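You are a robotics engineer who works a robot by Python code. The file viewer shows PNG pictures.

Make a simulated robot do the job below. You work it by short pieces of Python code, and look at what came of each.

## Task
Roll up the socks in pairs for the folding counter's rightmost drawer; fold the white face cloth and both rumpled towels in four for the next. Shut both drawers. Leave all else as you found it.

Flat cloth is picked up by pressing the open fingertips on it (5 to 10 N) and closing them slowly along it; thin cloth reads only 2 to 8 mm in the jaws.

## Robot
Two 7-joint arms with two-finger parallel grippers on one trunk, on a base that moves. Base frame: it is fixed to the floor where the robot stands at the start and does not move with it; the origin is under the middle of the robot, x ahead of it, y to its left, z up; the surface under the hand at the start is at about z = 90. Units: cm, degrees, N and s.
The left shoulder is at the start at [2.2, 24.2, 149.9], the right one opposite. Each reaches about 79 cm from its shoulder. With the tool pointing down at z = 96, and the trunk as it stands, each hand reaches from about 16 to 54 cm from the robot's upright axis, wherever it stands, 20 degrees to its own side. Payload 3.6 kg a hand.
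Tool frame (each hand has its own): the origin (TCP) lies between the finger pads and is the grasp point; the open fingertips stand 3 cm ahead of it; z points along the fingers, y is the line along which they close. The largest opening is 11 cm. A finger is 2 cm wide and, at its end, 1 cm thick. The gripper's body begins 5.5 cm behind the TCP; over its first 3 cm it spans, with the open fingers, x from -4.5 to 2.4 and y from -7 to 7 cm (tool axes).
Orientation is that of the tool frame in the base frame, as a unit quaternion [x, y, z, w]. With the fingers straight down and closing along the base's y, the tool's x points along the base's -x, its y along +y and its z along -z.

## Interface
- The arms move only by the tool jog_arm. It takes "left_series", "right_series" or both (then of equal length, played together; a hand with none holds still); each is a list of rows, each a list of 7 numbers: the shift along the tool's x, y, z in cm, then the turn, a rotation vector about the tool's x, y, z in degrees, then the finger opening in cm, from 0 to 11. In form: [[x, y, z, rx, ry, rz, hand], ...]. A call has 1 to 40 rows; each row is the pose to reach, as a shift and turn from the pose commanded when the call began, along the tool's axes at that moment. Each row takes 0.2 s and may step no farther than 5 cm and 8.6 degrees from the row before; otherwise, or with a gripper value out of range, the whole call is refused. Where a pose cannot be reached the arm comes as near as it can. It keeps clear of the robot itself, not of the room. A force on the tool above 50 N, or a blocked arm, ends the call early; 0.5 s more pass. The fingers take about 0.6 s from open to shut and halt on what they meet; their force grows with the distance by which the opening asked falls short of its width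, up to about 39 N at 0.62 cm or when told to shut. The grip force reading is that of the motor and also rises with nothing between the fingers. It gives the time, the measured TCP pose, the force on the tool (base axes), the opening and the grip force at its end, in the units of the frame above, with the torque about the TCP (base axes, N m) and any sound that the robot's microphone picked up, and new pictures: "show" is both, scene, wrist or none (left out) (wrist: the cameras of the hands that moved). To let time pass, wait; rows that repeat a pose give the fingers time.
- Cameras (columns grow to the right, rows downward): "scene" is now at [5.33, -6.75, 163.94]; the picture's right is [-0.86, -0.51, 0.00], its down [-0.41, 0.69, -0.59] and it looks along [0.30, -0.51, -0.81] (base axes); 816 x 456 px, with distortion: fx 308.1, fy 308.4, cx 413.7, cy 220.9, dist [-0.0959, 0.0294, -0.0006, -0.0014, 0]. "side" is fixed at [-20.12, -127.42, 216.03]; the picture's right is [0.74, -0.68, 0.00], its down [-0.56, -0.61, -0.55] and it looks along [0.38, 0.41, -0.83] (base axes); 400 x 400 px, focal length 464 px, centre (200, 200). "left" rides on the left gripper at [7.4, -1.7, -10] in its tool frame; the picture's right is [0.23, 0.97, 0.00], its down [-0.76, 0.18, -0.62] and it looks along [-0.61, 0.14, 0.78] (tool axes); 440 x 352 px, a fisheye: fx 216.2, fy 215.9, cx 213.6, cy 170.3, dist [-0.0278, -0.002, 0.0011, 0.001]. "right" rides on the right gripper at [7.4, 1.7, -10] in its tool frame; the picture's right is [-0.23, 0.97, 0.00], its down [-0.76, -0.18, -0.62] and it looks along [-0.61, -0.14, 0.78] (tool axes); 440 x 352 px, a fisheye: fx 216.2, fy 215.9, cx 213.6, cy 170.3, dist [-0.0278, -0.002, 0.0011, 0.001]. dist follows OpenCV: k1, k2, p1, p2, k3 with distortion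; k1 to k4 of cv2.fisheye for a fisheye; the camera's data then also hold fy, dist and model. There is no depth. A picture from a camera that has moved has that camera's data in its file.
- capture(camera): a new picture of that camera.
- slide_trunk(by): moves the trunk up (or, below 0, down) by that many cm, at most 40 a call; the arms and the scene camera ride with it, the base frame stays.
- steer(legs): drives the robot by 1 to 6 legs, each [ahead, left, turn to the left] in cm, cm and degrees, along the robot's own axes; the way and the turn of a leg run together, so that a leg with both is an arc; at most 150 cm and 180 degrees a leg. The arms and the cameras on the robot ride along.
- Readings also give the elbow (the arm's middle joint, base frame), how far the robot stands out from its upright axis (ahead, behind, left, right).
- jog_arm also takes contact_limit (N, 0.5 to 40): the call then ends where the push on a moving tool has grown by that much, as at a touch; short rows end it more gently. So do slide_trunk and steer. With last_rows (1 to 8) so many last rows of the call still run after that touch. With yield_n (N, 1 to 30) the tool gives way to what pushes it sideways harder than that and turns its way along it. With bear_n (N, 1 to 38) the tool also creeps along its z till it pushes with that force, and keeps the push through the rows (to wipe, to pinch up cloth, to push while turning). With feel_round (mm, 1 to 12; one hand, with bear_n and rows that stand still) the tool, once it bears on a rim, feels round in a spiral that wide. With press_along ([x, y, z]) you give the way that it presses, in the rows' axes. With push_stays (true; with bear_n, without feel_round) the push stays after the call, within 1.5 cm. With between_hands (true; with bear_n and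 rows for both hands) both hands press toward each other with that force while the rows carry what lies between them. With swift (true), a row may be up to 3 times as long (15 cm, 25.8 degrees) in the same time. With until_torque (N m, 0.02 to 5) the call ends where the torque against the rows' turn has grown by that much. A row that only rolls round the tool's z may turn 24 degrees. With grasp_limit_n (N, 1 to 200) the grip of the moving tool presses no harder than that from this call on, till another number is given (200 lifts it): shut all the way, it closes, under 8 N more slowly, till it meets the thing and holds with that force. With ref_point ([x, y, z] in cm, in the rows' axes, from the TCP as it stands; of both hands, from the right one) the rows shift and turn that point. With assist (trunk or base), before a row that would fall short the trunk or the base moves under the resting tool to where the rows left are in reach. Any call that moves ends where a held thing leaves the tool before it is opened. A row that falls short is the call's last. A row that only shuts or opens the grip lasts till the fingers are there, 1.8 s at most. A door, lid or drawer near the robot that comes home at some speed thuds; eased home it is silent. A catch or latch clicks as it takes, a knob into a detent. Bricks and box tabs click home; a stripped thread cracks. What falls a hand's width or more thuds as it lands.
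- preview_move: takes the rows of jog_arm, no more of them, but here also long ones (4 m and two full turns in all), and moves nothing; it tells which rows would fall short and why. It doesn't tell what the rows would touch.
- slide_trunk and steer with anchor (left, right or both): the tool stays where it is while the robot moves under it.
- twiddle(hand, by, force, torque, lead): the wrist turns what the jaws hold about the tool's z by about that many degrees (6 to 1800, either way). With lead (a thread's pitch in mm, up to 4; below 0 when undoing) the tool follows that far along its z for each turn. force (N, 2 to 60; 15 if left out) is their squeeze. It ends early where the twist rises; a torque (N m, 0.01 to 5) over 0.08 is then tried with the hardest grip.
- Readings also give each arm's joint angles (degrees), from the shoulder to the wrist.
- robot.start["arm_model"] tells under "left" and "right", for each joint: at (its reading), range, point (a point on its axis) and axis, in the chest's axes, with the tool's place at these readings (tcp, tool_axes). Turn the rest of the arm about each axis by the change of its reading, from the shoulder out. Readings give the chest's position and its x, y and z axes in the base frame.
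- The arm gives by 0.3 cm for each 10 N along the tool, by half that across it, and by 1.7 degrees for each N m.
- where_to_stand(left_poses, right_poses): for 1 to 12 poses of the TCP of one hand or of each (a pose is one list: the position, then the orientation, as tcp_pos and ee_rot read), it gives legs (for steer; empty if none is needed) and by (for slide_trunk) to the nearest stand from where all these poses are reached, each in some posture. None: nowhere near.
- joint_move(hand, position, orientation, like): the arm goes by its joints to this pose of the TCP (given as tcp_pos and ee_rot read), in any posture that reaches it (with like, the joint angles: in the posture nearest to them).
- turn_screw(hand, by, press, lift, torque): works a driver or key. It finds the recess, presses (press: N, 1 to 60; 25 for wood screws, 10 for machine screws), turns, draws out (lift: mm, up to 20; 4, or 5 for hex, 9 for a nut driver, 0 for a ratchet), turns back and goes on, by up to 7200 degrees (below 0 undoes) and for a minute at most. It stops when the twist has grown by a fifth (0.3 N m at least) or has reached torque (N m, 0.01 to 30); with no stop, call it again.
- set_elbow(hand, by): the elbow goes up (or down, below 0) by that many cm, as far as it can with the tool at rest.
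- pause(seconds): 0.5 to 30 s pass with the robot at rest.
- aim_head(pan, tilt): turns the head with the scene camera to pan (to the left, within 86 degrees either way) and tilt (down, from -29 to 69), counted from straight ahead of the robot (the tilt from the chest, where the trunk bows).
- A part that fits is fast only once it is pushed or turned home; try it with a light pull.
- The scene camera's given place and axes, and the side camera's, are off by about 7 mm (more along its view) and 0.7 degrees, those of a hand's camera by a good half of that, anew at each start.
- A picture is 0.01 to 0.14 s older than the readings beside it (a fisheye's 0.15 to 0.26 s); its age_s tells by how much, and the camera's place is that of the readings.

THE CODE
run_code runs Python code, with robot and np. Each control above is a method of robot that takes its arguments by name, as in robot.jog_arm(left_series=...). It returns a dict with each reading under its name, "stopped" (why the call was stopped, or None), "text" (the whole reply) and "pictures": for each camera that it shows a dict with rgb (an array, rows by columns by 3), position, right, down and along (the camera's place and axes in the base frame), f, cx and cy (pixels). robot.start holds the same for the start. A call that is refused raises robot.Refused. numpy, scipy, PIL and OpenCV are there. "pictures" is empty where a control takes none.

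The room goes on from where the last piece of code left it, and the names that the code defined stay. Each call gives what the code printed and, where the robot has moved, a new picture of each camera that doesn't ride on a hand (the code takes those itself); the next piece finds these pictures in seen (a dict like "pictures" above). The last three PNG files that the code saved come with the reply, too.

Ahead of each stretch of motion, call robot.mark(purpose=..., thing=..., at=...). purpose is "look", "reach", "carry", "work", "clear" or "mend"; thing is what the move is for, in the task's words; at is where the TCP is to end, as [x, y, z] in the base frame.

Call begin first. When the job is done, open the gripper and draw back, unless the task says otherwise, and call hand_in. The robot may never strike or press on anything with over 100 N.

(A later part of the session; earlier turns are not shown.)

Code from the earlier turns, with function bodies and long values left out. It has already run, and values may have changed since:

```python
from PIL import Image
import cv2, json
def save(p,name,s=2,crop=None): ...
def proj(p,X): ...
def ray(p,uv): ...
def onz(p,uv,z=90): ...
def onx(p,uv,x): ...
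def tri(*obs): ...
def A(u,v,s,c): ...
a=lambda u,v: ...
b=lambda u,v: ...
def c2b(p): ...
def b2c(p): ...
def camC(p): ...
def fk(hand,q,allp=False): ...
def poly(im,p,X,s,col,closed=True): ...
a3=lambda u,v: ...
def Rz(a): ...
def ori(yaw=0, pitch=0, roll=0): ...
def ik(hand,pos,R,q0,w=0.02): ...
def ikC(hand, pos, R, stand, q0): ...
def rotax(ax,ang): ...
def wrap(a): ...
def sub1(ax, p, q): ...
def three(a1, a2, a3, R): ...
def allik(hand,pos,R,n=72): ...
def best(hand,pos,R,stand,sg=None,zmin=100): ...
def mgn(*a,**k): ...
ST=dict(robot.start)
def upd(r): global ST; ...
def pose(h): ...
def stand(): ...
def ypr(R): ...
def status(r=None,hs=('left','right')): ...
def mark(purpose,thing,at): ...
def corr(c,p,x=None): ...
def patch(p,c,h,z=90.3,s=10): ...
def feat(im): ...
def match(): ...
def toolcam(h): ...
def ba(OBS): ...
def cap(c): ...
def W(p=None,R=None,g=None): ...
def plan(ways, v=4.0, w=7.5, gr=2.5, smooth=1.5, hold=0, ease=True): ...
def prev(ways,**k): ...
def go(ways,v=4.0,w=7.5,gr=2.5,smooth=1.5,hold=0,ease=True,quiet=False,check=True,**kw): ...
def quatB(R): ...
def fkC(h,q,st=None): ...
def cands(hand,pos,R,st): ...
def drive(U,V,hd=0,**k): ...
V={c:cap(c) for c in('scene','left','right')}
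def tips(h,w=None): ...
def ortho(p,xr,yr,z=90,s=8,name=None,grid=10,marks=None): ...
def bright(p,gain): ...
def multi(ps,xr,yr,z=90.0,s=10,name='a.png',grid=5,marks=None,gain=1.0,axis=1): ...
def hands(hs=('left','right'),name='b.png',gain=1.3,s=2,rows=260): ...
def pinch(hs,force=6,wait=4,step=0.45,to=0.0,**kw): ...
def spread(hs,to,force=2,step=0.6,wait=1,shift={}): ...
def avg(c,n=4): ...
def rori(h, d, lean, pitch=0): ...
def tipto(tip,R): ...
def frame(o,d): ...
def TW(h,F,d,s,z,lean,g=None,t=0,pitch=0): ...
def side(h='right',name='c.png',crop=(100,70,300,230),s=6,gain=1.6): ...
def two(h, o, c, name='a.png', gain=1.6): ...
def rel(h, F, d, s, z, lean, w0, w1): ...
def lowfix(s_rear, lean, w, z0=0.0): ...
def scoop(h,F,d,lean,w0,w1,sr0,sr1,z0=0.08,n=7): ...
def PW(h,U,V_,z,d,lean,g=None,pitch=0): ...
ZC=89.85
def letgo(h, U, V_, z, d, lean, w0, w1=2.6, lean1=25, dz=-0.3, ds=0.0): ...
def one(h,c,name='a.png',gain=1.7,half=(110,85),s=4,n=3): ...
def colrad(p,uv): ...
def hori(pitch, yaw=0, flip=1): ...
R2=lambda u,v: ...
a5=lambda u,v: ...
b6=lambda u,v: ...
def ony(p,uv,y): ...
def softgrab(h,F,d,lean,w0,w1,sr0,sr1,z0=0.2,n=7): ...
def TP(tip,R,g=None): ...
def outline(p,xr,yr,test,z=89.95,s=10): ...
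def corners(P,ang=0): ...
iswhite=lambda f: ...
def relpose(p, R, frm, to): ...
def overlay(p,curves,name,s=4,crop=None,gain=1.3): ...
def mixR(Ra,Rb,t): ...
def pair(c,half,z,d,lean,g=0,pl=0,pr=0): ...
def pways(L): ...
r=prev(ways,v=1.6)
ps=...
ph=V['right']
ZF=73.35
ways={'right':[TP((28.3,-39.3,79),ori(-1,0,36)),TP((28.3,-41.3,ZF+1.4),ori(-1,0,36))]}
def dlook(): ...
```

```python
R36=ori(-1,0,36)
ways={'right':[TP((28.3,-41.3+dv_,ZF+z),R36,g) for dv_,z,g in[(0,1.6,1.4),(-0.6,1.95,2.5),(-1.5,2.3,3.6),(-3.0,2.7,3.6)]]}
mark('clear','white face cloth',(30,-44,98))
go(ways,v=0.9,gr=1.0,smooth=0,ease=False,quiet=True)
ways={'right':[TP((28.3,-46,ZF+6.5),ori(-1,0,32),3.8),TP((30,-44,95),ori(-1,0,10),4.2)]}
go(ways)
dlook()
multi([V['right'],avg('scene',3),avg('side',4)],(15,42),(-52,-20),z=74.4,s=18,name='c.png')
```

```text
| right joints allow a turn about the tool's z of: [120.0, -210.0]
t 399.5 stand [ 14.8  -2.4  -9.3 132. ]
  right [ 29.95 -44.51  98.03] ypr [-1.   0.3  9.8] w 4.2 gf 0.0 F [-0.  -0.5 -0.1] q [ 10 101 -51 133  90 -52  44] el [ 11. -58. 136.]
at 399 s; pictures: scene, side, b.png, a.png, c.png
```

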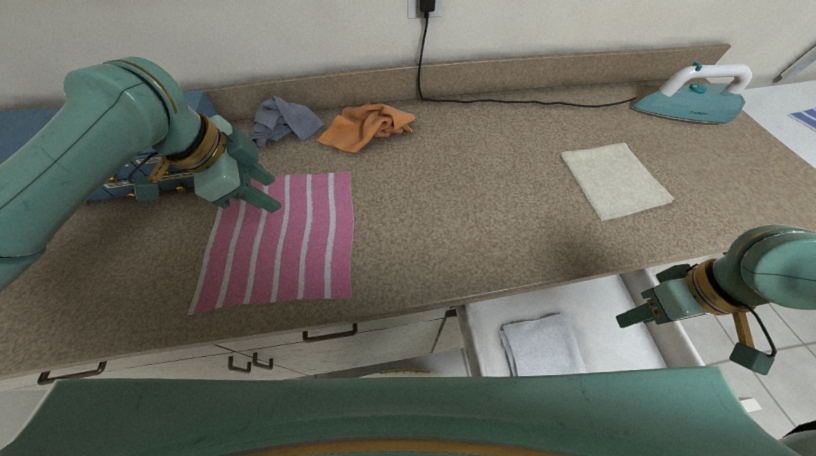

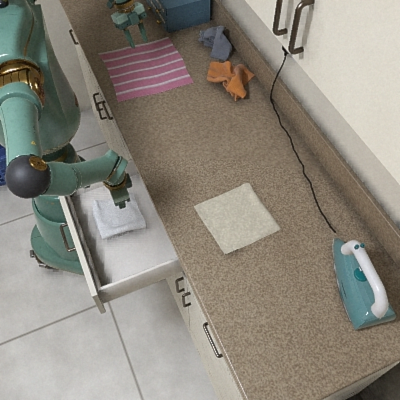

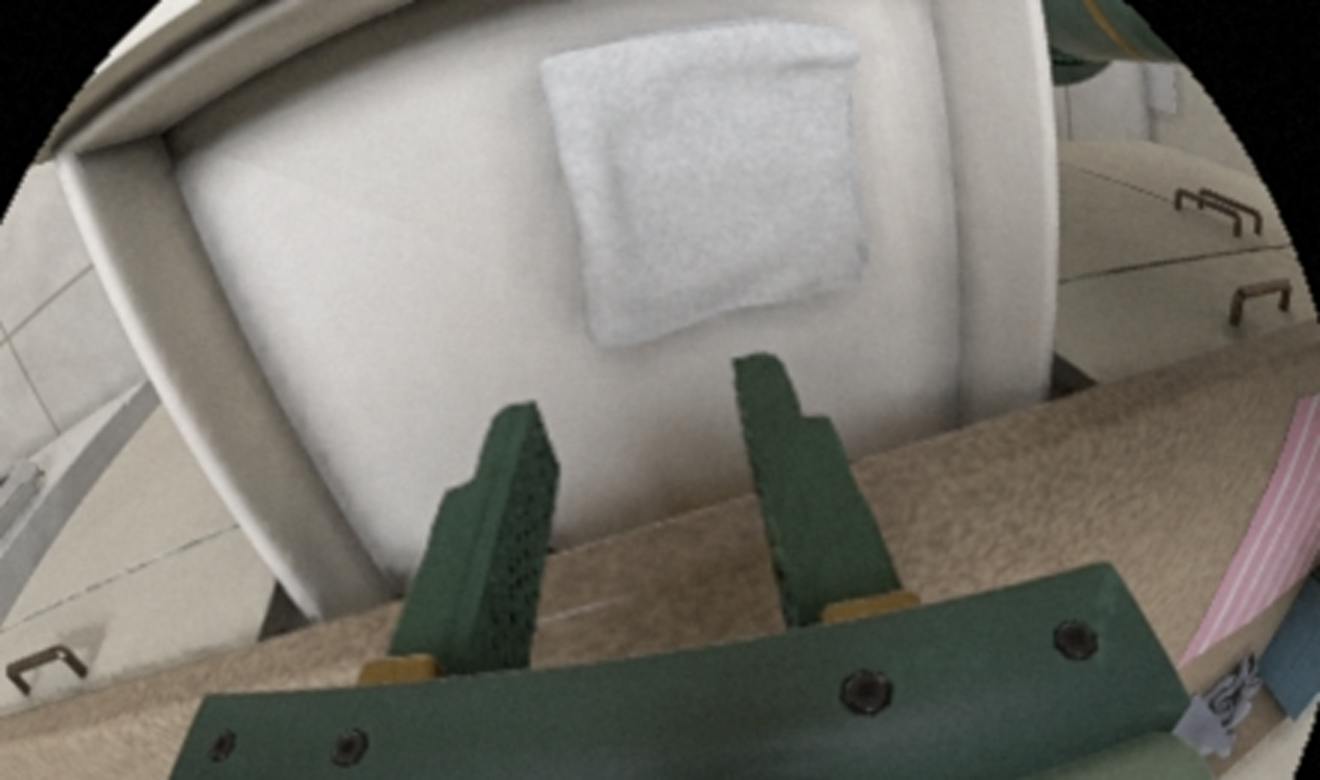

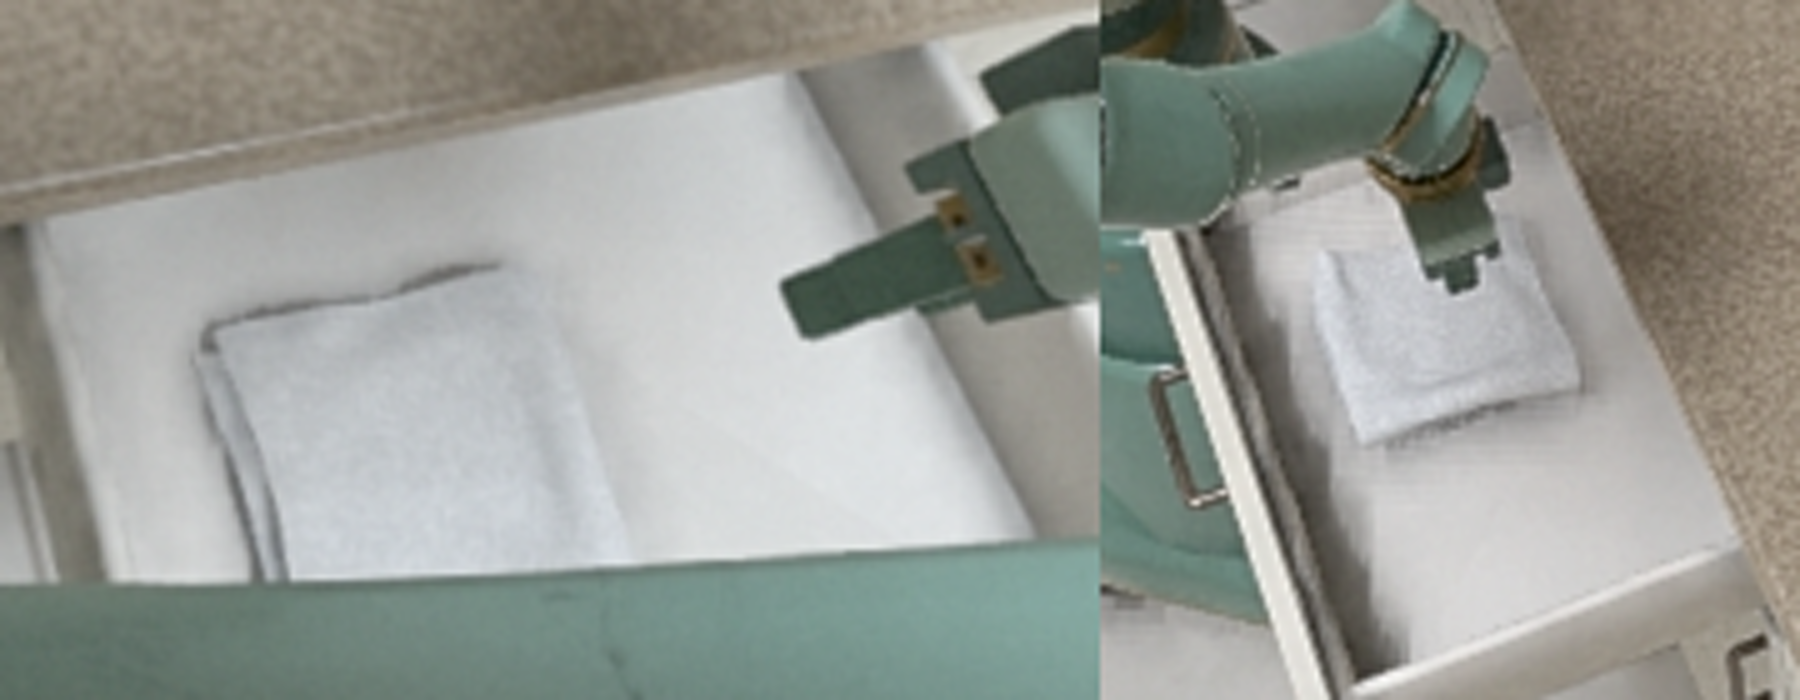

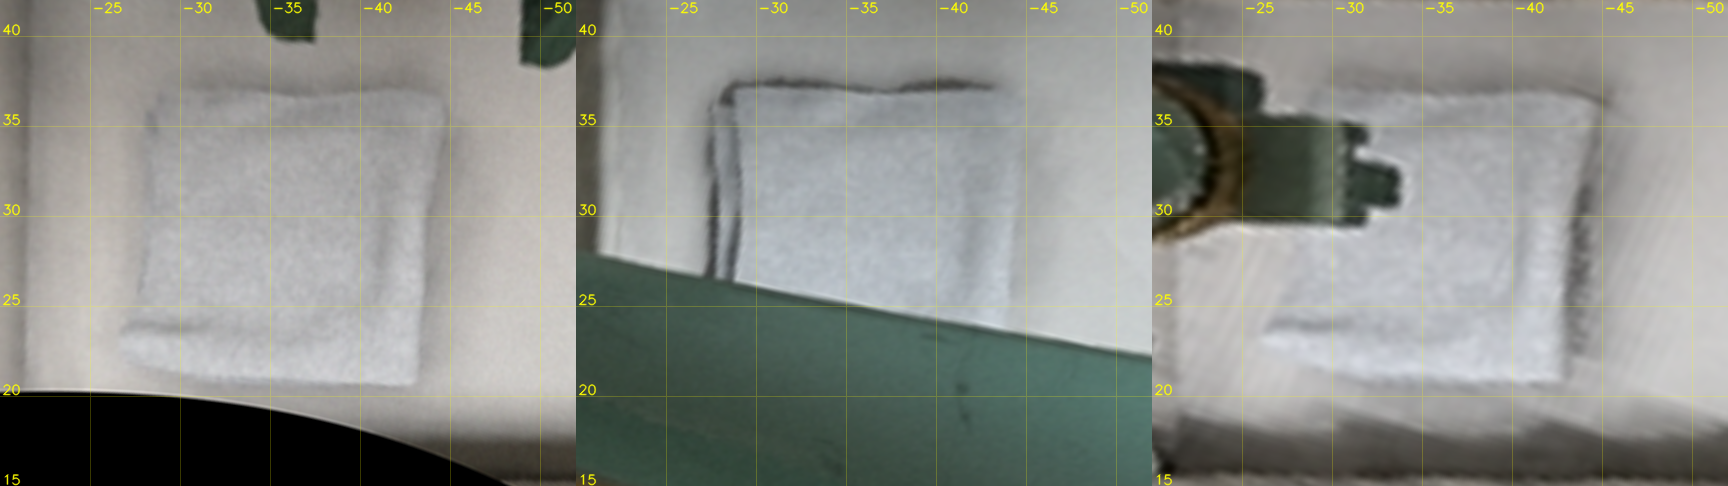

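```python
V['tw_s2']=avg('scene',10);V['tw_d2']=avg('side',12)
def zoom(p,c,half=(50,36),s=8,gain=1.3,rot=0):
    uv=proj(p,np.array(c,float))[0];x0,y0=int(uv[0]-half[0]),int(uv[1]-half[1])
    im=cv2.getRectSubPix(bright(p,gain)['rgb'],(2*half[0],2*half[1]),(x0+half[0]-0.5,y0+half[1]-0.5))
    return cv2.resize(im,None,fx=s,fy=s,interpolation=cv2.INTER_CUBIC),(x0,y0)
co=(90,-4,92)
ims=[zoom(V[k],co,h,s) for k,h,s in[('tw_s2',(56,42),8),('tw_s0',(56,42),8),('tw_d2',(32,24),14)]]
print([i[1] for i in ims])
im4=zoom(V['or_l0'],co,(84,84),6);print(im4[1])
Image.fromarray(np.concatenate([ims[0][0],ims[1][0]],1)).save('a.png')
Image.fromarray(ims[2][0]).save('b.png');Image.fromarray(im4[0]).save('c.png')
```

```text
[(303, 77), (128, 51), (200, 48)]
(279, -21)
at 399 s; pictures: a.png, b.png, c.png
```

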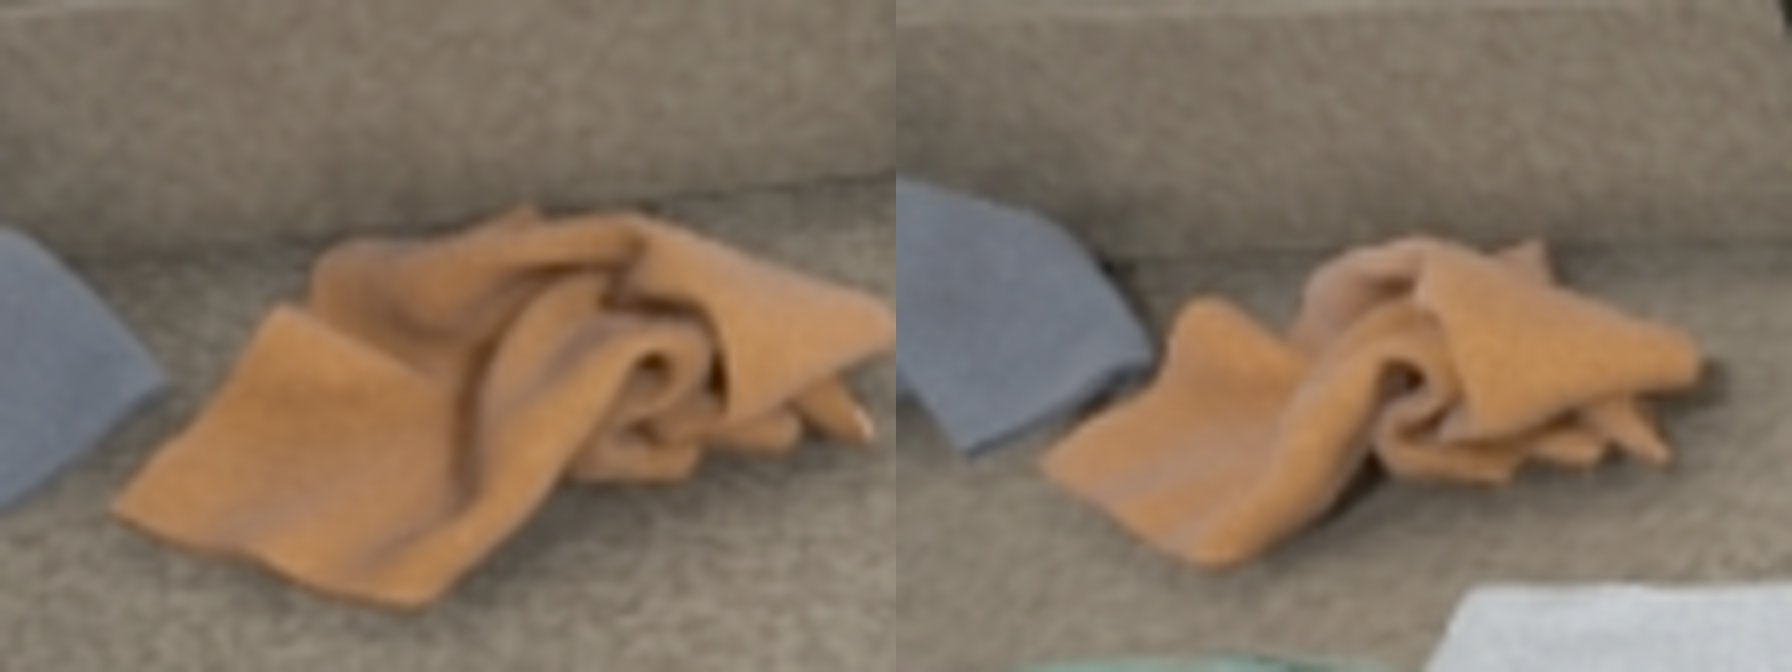

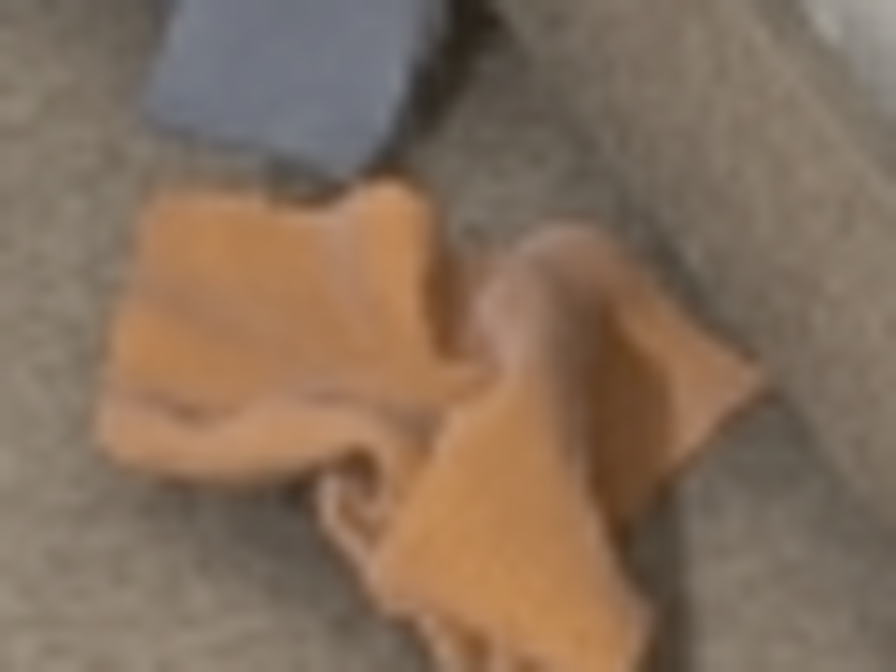

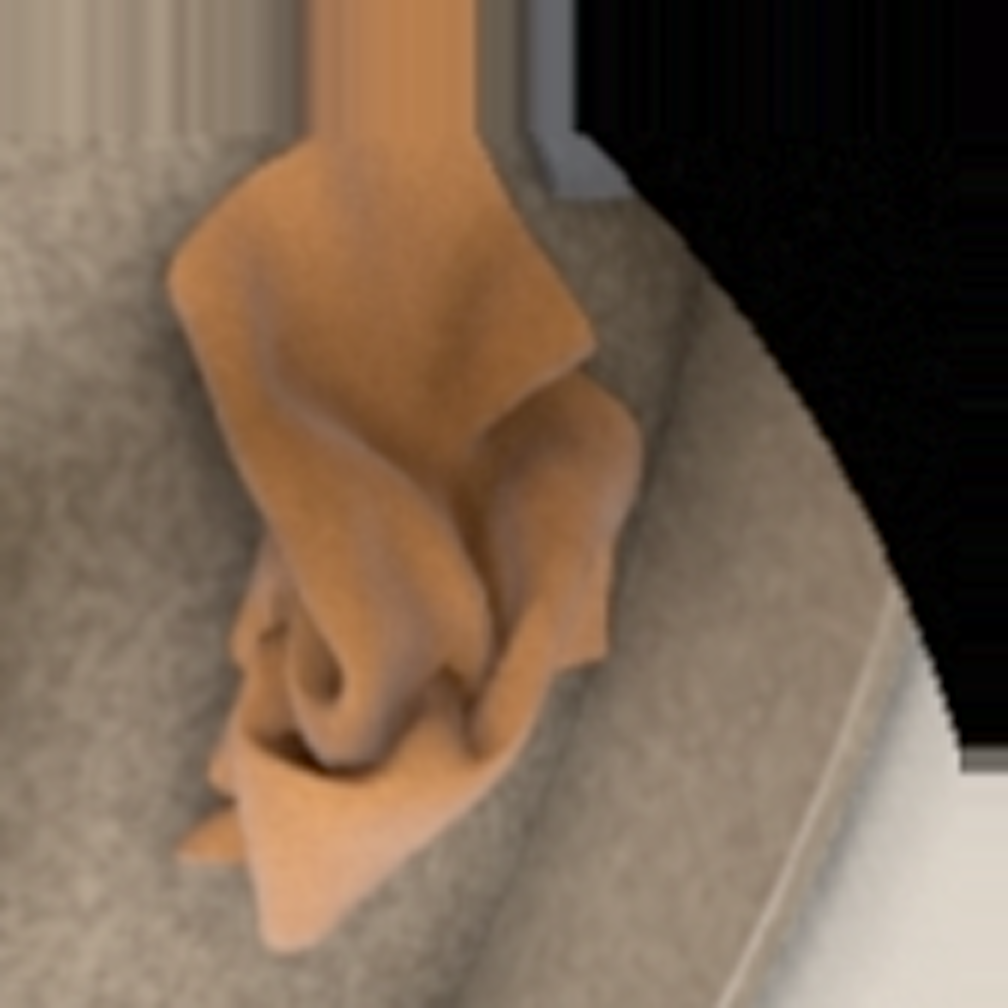

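```python
s2,s0,d2,l0=V['tw_s2'],V['tw_s0'],V['tw_d2'],V['or_l0']
S2=lambda u,v:(s2,A(u,v,8,(303,77)));S0=lambda u,v:(s0,A(u-896,v,8,(128,51)));D2=lambda u,v:(d2,A(u,v,14,(200,48)));L0=lambda u,v:(l0,A(u,v,6,(279,-21)))
print('C1',tri(S2(110,512),S0(1040,463),D2(148,192)))
print('near bend',tri(S2(420,607),S0(1215,567),D2(98,445),L0(166,270)))
print('wave1',tri(S2(280,305),S0(1205,297),D2(400,178),L0(597,352)))
print('C2',tri(S2(527,205),S0(1537,240),D2(770,378),L0(608,657)))
print('C3',tri(S2(727,430),S0(1478,440),D2(378,595),L0(240,738)))
print('C4',tri(S2(870,440),S0(1667,463),L0(176,853)))
print('b1',tri(S2(690,480),S0(1505,483),L0(235,662)))
print('b2',tri(S2(795,440),S0(1597,458),L0(210,785)))
print('flap',tri(S0(1700,365),L0(285,953)))
cg=(93,17,93)
ims=[zoom(V[k],cg,h,s,1.7) for k,h,s in[('tw_s2',(56,42),8),('tw_s0',(56,42),8),('tw_d2',(32,32),12),('tw_l1',(48,48),8)]]
print([i[1] for i in ims])
Image.fromarray(np.concatenate([ims[0][0],ims[1][0]],1)).save('a.png')
Image.fromarray(np.concatenate([ims[2][0],ims[3][0]],1)).save('b.png')
multi([s2,d2],(76,102),(-22,34),z=91.0,s=25,name='c.png',axis=0,gain=1.4)
```

```text
C1 (array([85.89,  7.33, 90.31]), array([0.1 , 0.11, 0.12]))
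near bend (array([79.85, -1.83, 90.35]), array([0.13, 0.21, 0.12, 0.35]))
wave1 (array([90.61,  1.05, 93.55]), array([0.2 , 0.16, 0.22, 0.35]))
C2 (array([98.26, -7.04, 90.32]), array([0.24, 0.13, 0.1 , 0.35]))
C3 (array([ 83.24, -12.02,  92.68]), array([0.21, 0.34, 0.35, 0.16]))
C4 (array([ 84.53, -16.61,  90.3 ]), array([0.23, 0.16, 0.35]))
b1 (array([ 84.15, -10.81,  90.16]), array([0.11, 0.03, 0.09]))
b2 (array([ 84.52, -14.25,  90.7 ]), array([0.24, 0.12, 0.28]))
flap (array([ 87.39, -17.97,  92.32]), array([0.01, 0.01]))
[(219, 76), (61, 44), (183, 4), (347, 79)]
at 399 s; pictures: a.png, b.png, c.png
```

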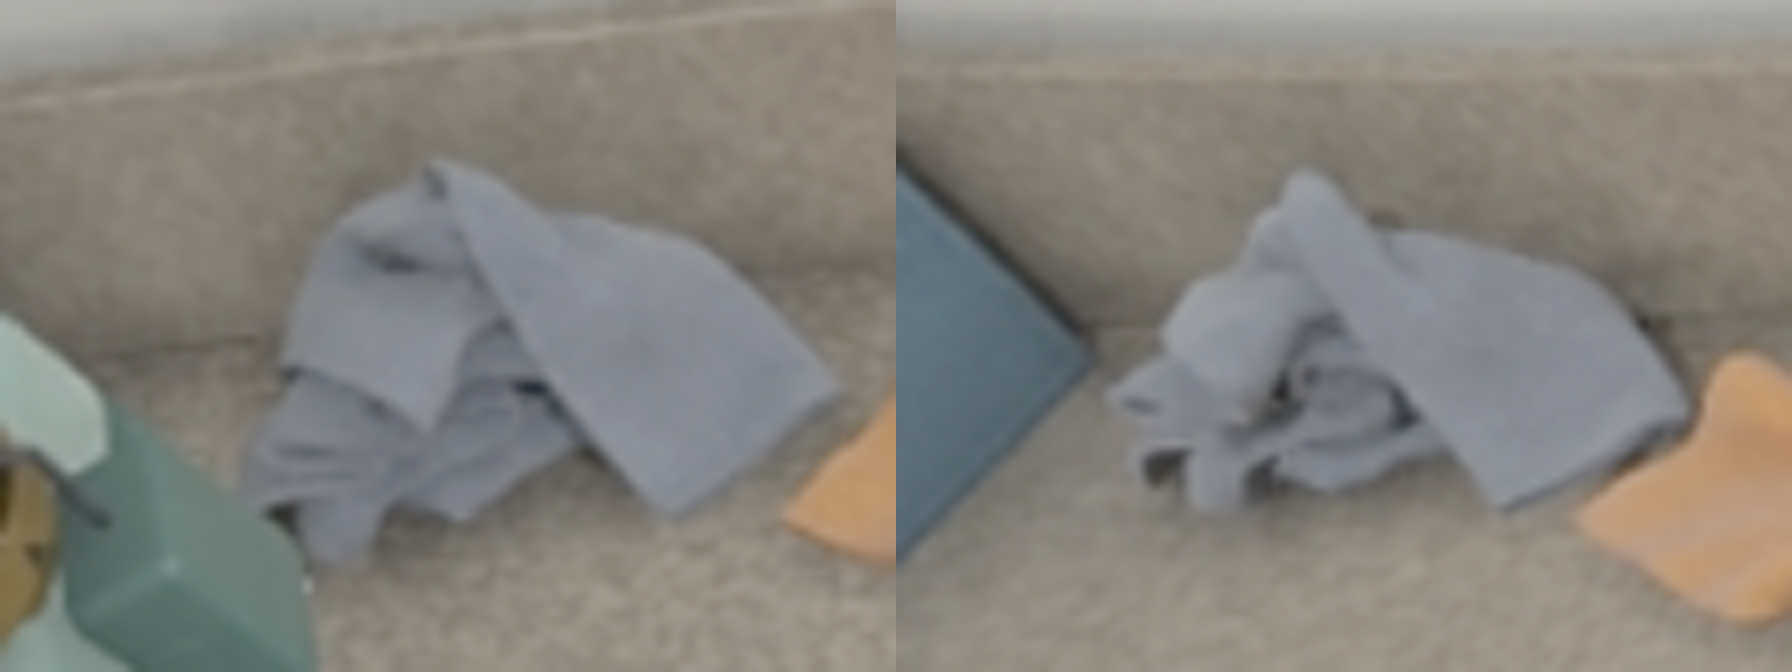

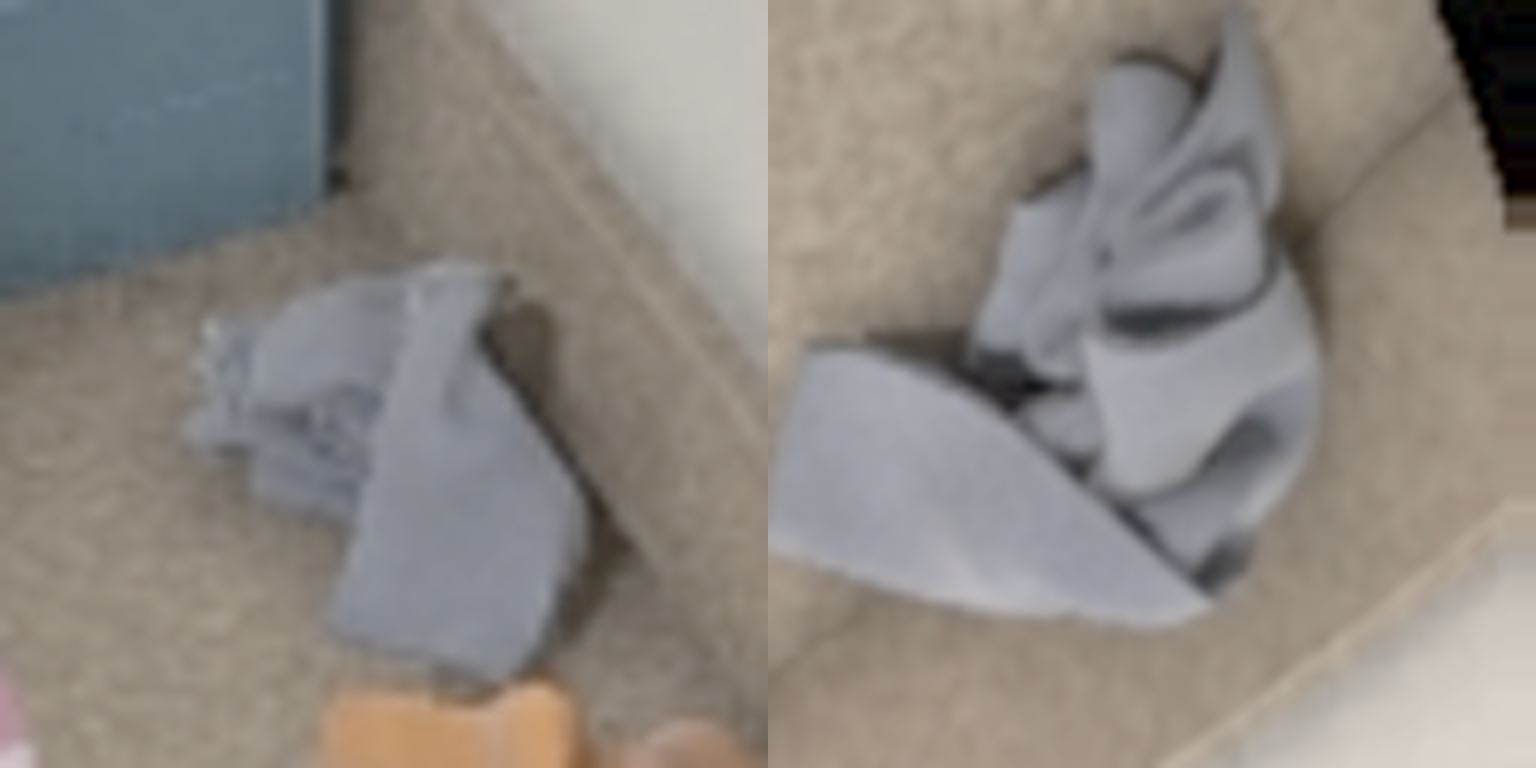

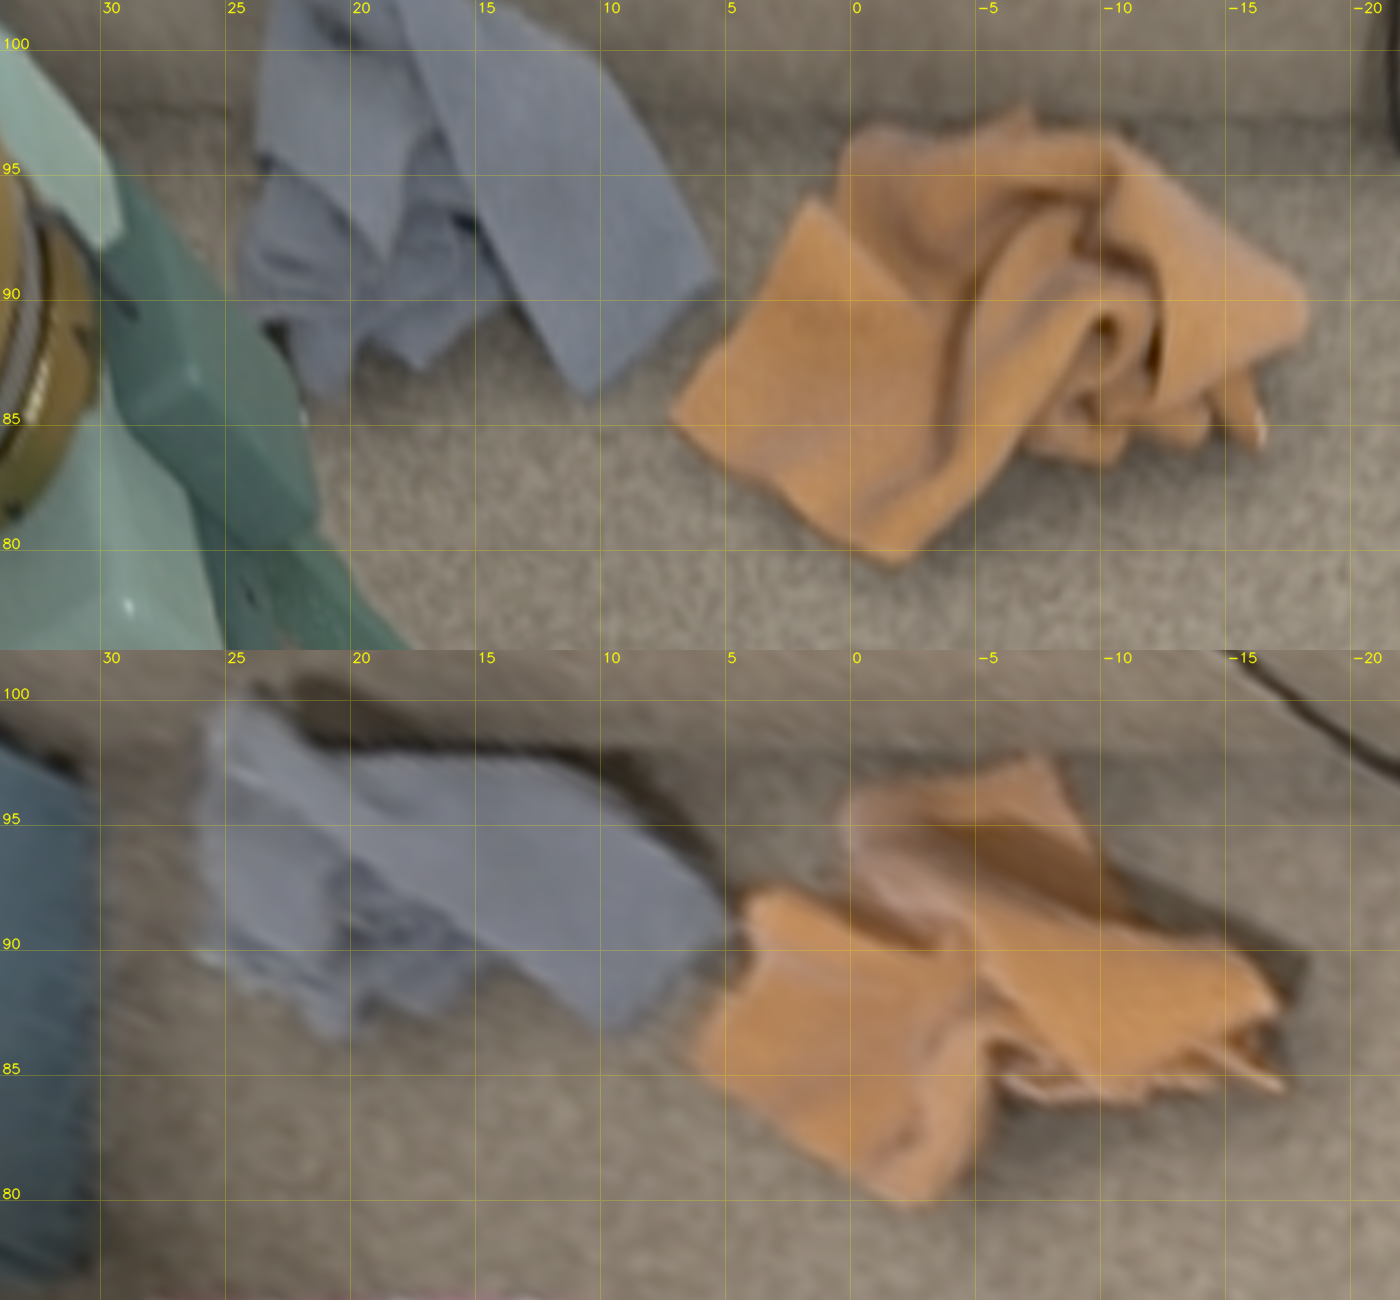

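```python
C1=np.array([85.9,7.33]);e1_=np.array([-0.55,-0.835]);n1_=np.array([0.835,-0.55])
pc=C1+e1_*3.1+n1_*1.6;print(pc)
def cpose(pc,yaw,pitch,z=0.3,roll=0):
    # the lower edge of the fingertips touches at pc
    R=ori(yaw,pitch,roll);return np.array([pc[0],pc[1],ZC+z])-R@np.array([np.sign(pitch)*1.0,0,3.0]),R
for st in [(14.8,-2.4,-9.3,132),(14.8,-2.4,-9.3,124),(15,2,-9.3,117),(13.5,-2.4,-20,132),(13.5,-2.4,-20,124),(13,-2.4,-30,132),(13,-2.4,-30,124),(13,-2.4,-45,132)]:
    print(st,[(pt,mgn('left',*cpose(pc,-33,pt),st,sg=-1)) for pt in (0,10,15,20,25,30,35,40,45)])
print(best('left',*cpose(pc,-33,30),(13,-2.4,-30,132),sg=-1))
print(ST['left_joint angles'])
```

```text
[85.53  3.86]
(14.8, -2.4, -9.3, 132) [(0, -1), (10, -1), (15, -1), (20, -1), (25, -1), (30, -1), (35, -1), (40, 24), (45, 32)]
(14.8, -2.4, -9.3, 124) [(0, -1), (10, -1), (15, -1), (20, -1), (25, -1), (30, 29), (35, 40), (40, 45), (45, 48)]
(15, 2, -9.3, 117) [(0, -1), (10, -1), (15, -1), (20, -1), (25, -1), (30, 33), (35, 39), (40, 43), (45, 46)]
(13.5, -2.4, -20, 132) [(0, -1), (10, -1), (15, -1), (20, -1), (25, 20), (30, 35), (35, 42), (40, 48), (45, 51)]
(13.5, -2.4, -20, 124) [(0, -1), (10, -1), (15, -1), (20, 32), (25, 43), (30, 51), (35, 57), (40, 62), (45, 66)]
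(13, -2.4, -30, 132) [(0, -1), (10, -1), (15, 28), (20, 40), (25, 49), (30, 55), (35, 59), (40, 63), (45, 65)]
(13, -2.4, -30, 124) [(0, -1), (10, 34), (15, 46), (20, 54), (25, 61), (30, 67), (35, 71), (40, 67), (45, 64)]
(13, -2.4, -45, 132) [(0, 38), (10, 53), (15, 60), (20, 66), (25, 70), (30, 68), (35, 65), (40, 63), (45, 61)]
(55, [39, 33, -25, 57, 61, -68, 15], [51, 22, 113])
[40.6, 51.3, -37.9, 124.4, 105.3, -113.6, 22.1]
at 399 s; pictures: none, as the robot has not moved
```

```python
pp,Rp=cpose(pc,-33,30,z=4.5)
mark('reach','orange towel',pp)
drive(13.5,-2.2,-20)
ways={'left':[W((72,4.5,103),ori(-50,26,2),4),W(pp,Rp,3.6)]}
r=prev(ways)
if 'every row' in r['text']:
    go(ways)
    V['left']=avg('left',4);V['right']=avg('right',4)
    save(bright(V['left'],1.3),'b.png',3,crop=(0,0,440,260));save(bright(V['right'],1.0),'c.png',3,crop=(0,0,440,260))
    multi([V['left']],(76,98),(-20,24),z=90.2,s=30,name='a.png',gain=1.3,marks=[pc,C1])
```

```text
t 400.7 stand [ 13.4  -2.7 -20.3 132. ]
  left [ 58.81   3.97 108.08] ypr [-90.6  17.9   4.8] w 4.31 gf 0.1 F [-0.  -0.2 -0.3] q [  41   51  -38  124  105 -114   22] el [ 47.  35. 117.]
  right [ 20.82 -46.35  98.  ] ypr [-11.6   0.3   9.8] w 4.2 gf 0.0 F [-0.2 -0.7 -0.1] q [ 10 101 -51 133  90 -52  44] el [ -1. -56. 136.]
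11 rows: every row is in reach
  | left joints allow a turn about the tool's z of: [190.0, -230.0]
t 403.2 stand [ 13.4  -2.7 -20.2 132. ]
  left [84.96  4.29 97.51] ypr [-33.1  29.7  -0.1] w 3.7 gf 0.0 F [-0.5  0.   0. ] q [ 50  26 -32  59  63 -76  18] el [ 51.  22. 114.]
at 403 s; pictures: scene, side, b.png, c.png, a.png
```

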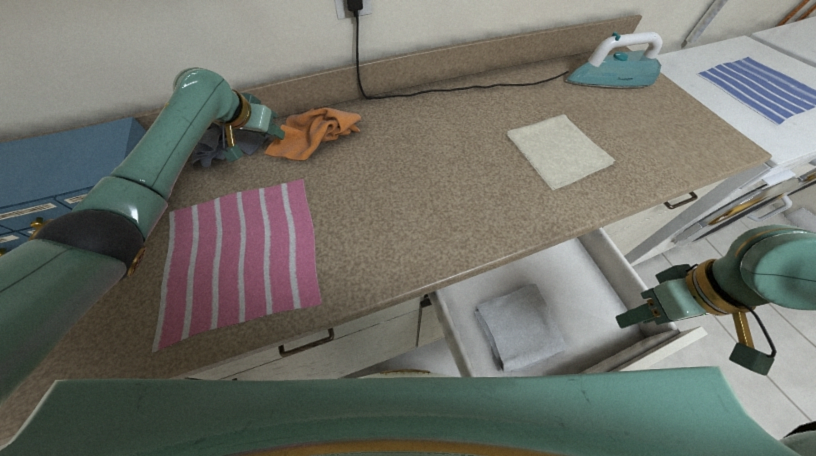

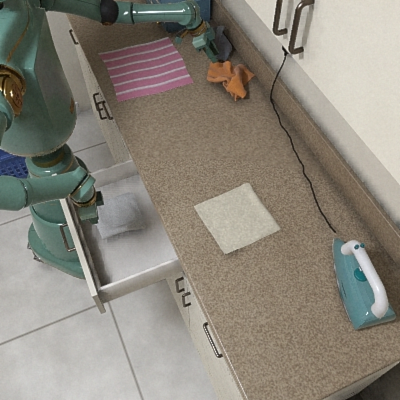

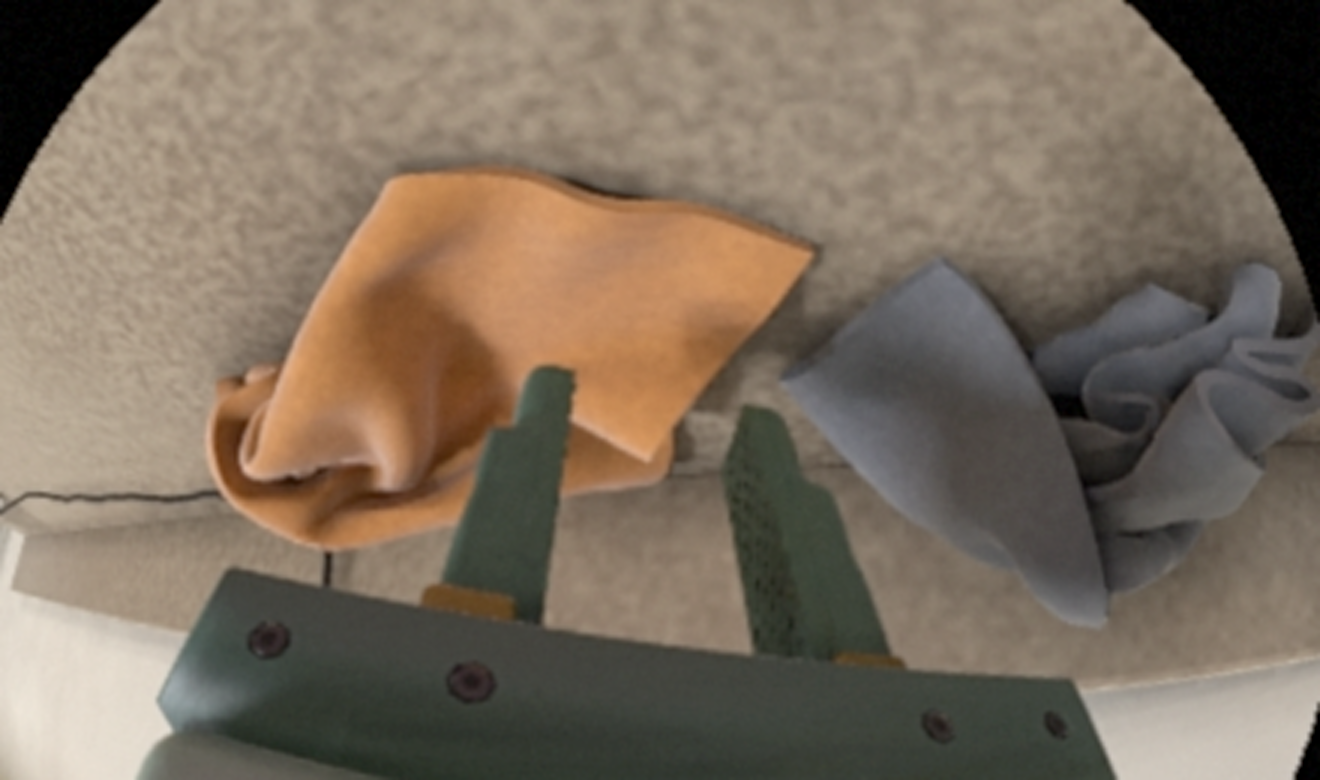

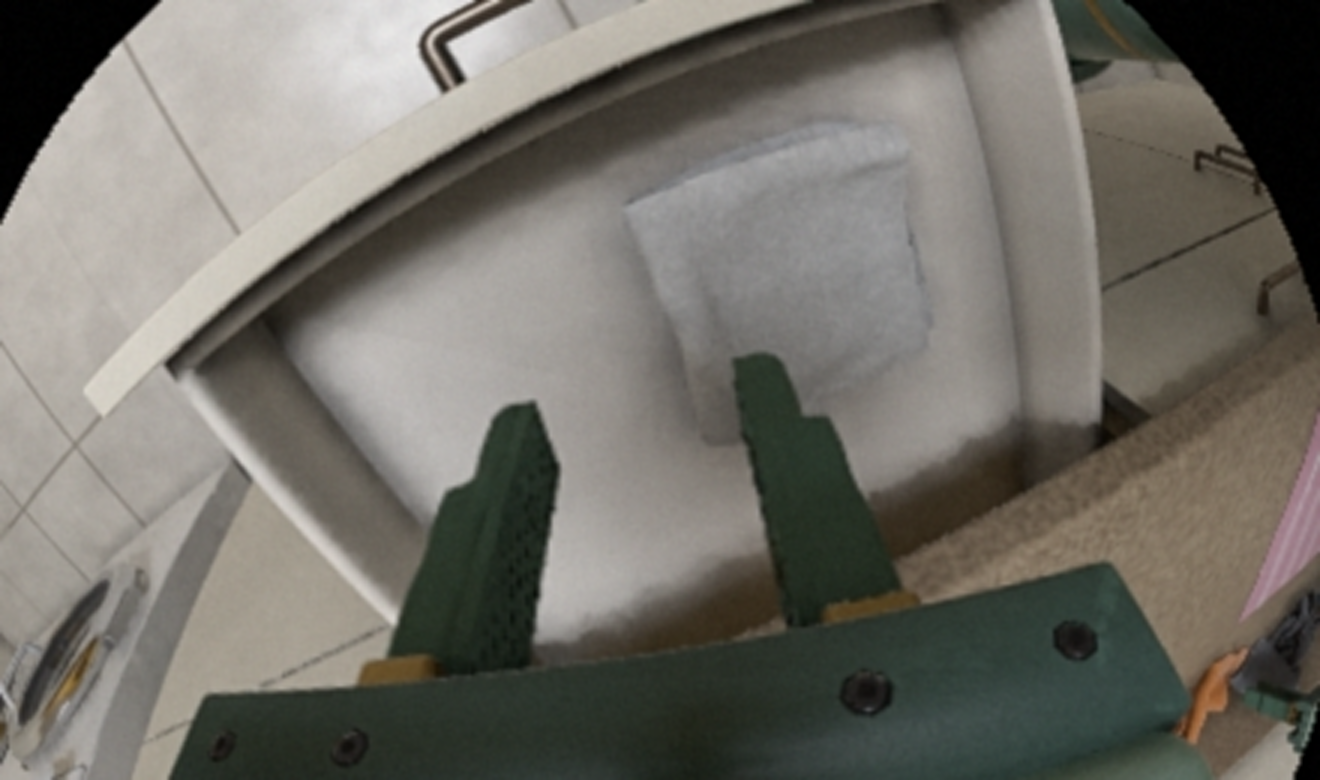

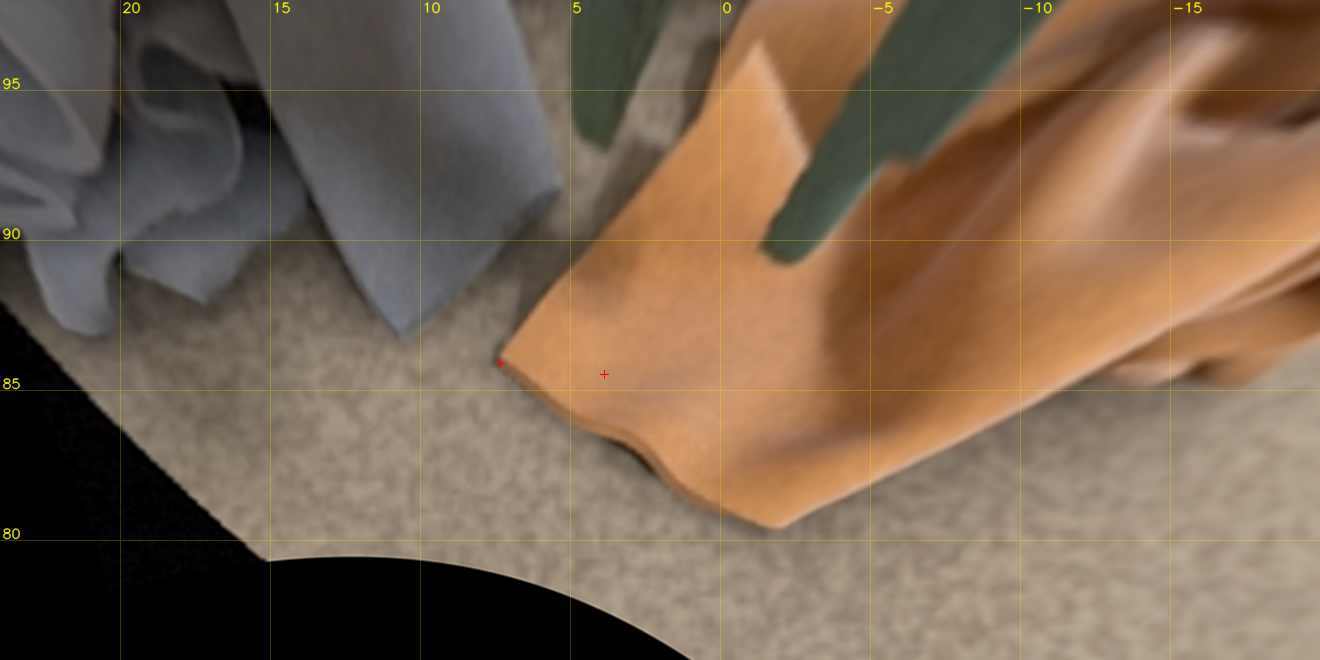

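```python
V['gr_l2']=V['left']
pc=C1+e1_*2.95+n1_*1.35
pp,Rp=cpose(pc,-33,30,z=0.45)
mark('reach','orange towel',pp)
go({'left':[W(pp,Rp,3.6)]},v=1.6,quiet=True)
def down(h): return [float(x) for x in pose(h)[1].T@[0,0,-1]]
r=pinch(['left'],force=6,wait=2,step=0.6,press_along=down('left'))
V['left']=avg('left',2);save(bright(V['left'],1.3),'b.png',3,crop=(0,0,440,260))
```

```text
| left_mean force: [-0.36, 0.25, 5.73]
  | right_mean force: [-0.24, -0.44, -0.14]
  | left joints allow a turn about the tool's z of: [190.0, -230.0]
t 412.8 stand [ 13.4  -2.7 -20.2 132. ]
  left [84.88  4.39 93.07] ypr [-32.9  30.6   0.2] w 0.56 gf 5.6 F [-0.4 -0.   6. ] q [ 48  24 -32  52  59 -66  12] el [ 51.  21. 113.]
at 413 s; pictures: scene, side, b.png
```

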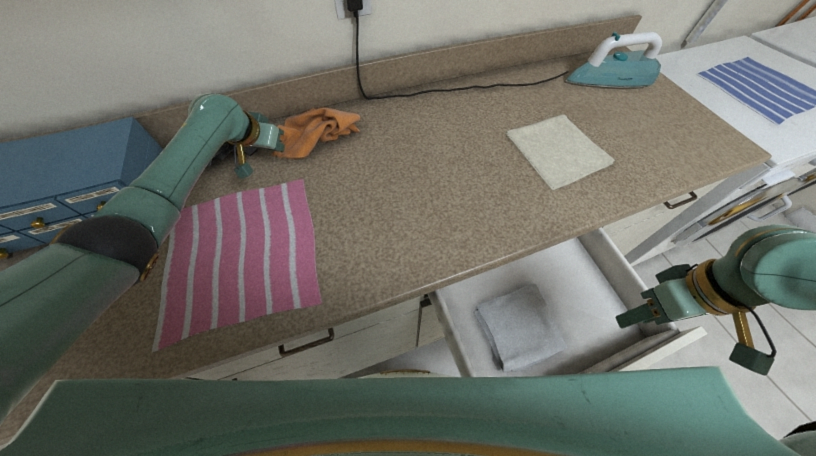

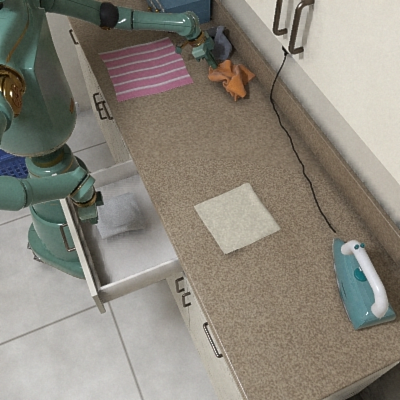

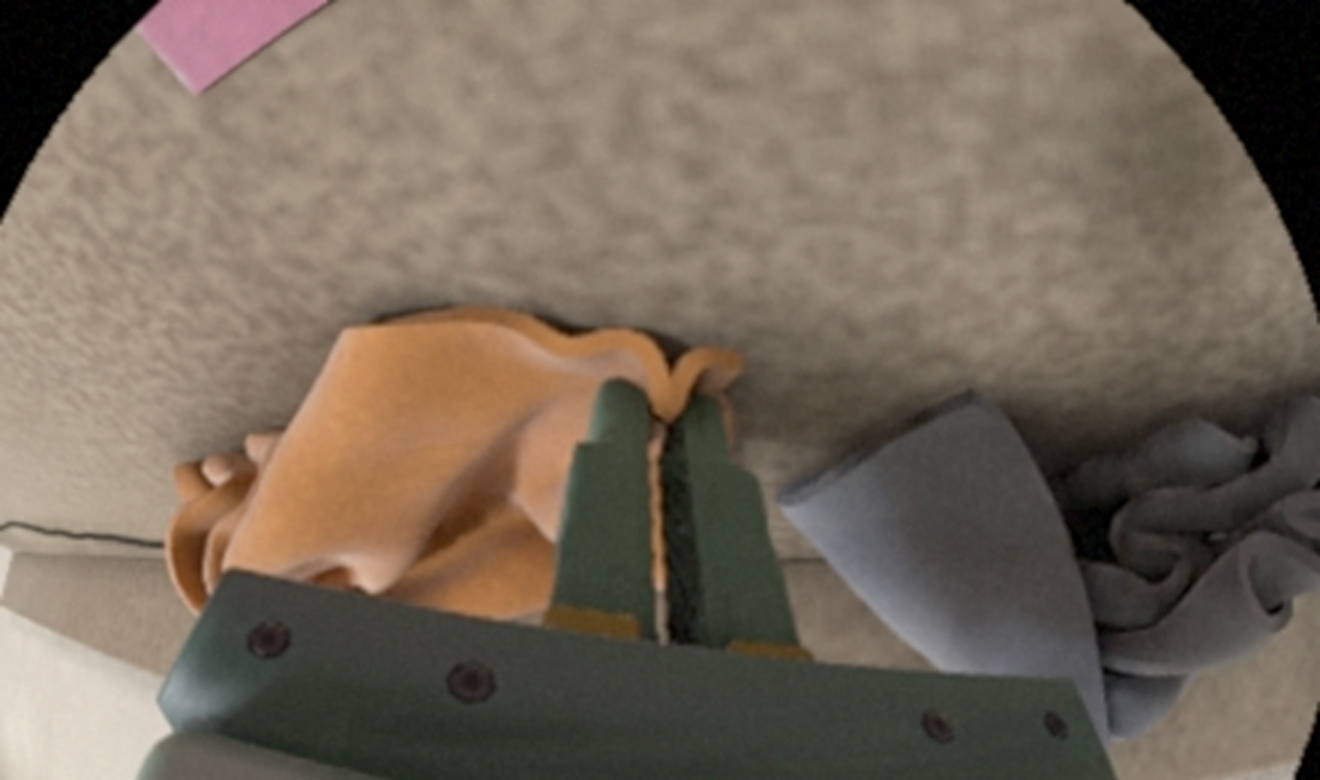

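```python
ways={'left':[TP((85,2.5,95),ori(-33,30)),TP((82,-3,106),ori(-36,38)),TP((74,-13,120),ori(-40,52)),TP((62,-22,134),ori(-45,65))]}
r=prev(ways,v=3)
if 'every row' in r['text']:
    mark('carry','orange towel',ways['left'][-1][0])
    go(ways,v=3)
    ps=avg('scene',4);pd=avg('side',4)
    save(ps,'a.png',4,crop=(260,0,560,280));save(pd,'b.png',6,crop=(110,0,290,180))
    hands(rows=352)
```

```text
21 rows: every row is in reach
  | left joints allow a turn about the tool's z of: [270.0, -120.0]
t 417.5 stand [ 13.4  -2.7 -20.2 132. ]
  left [ 60.26 -20.16 134.95] ypr [-44.7  64.7  -0.4] w 0.53 gf 5.6 F [-0.1  0.1 -1.4] q [  68    5  -40  117   65 -123   78] el [ 53.   9. 120.]
at 424 s; pictures: scene, side, a.png, b.png
```

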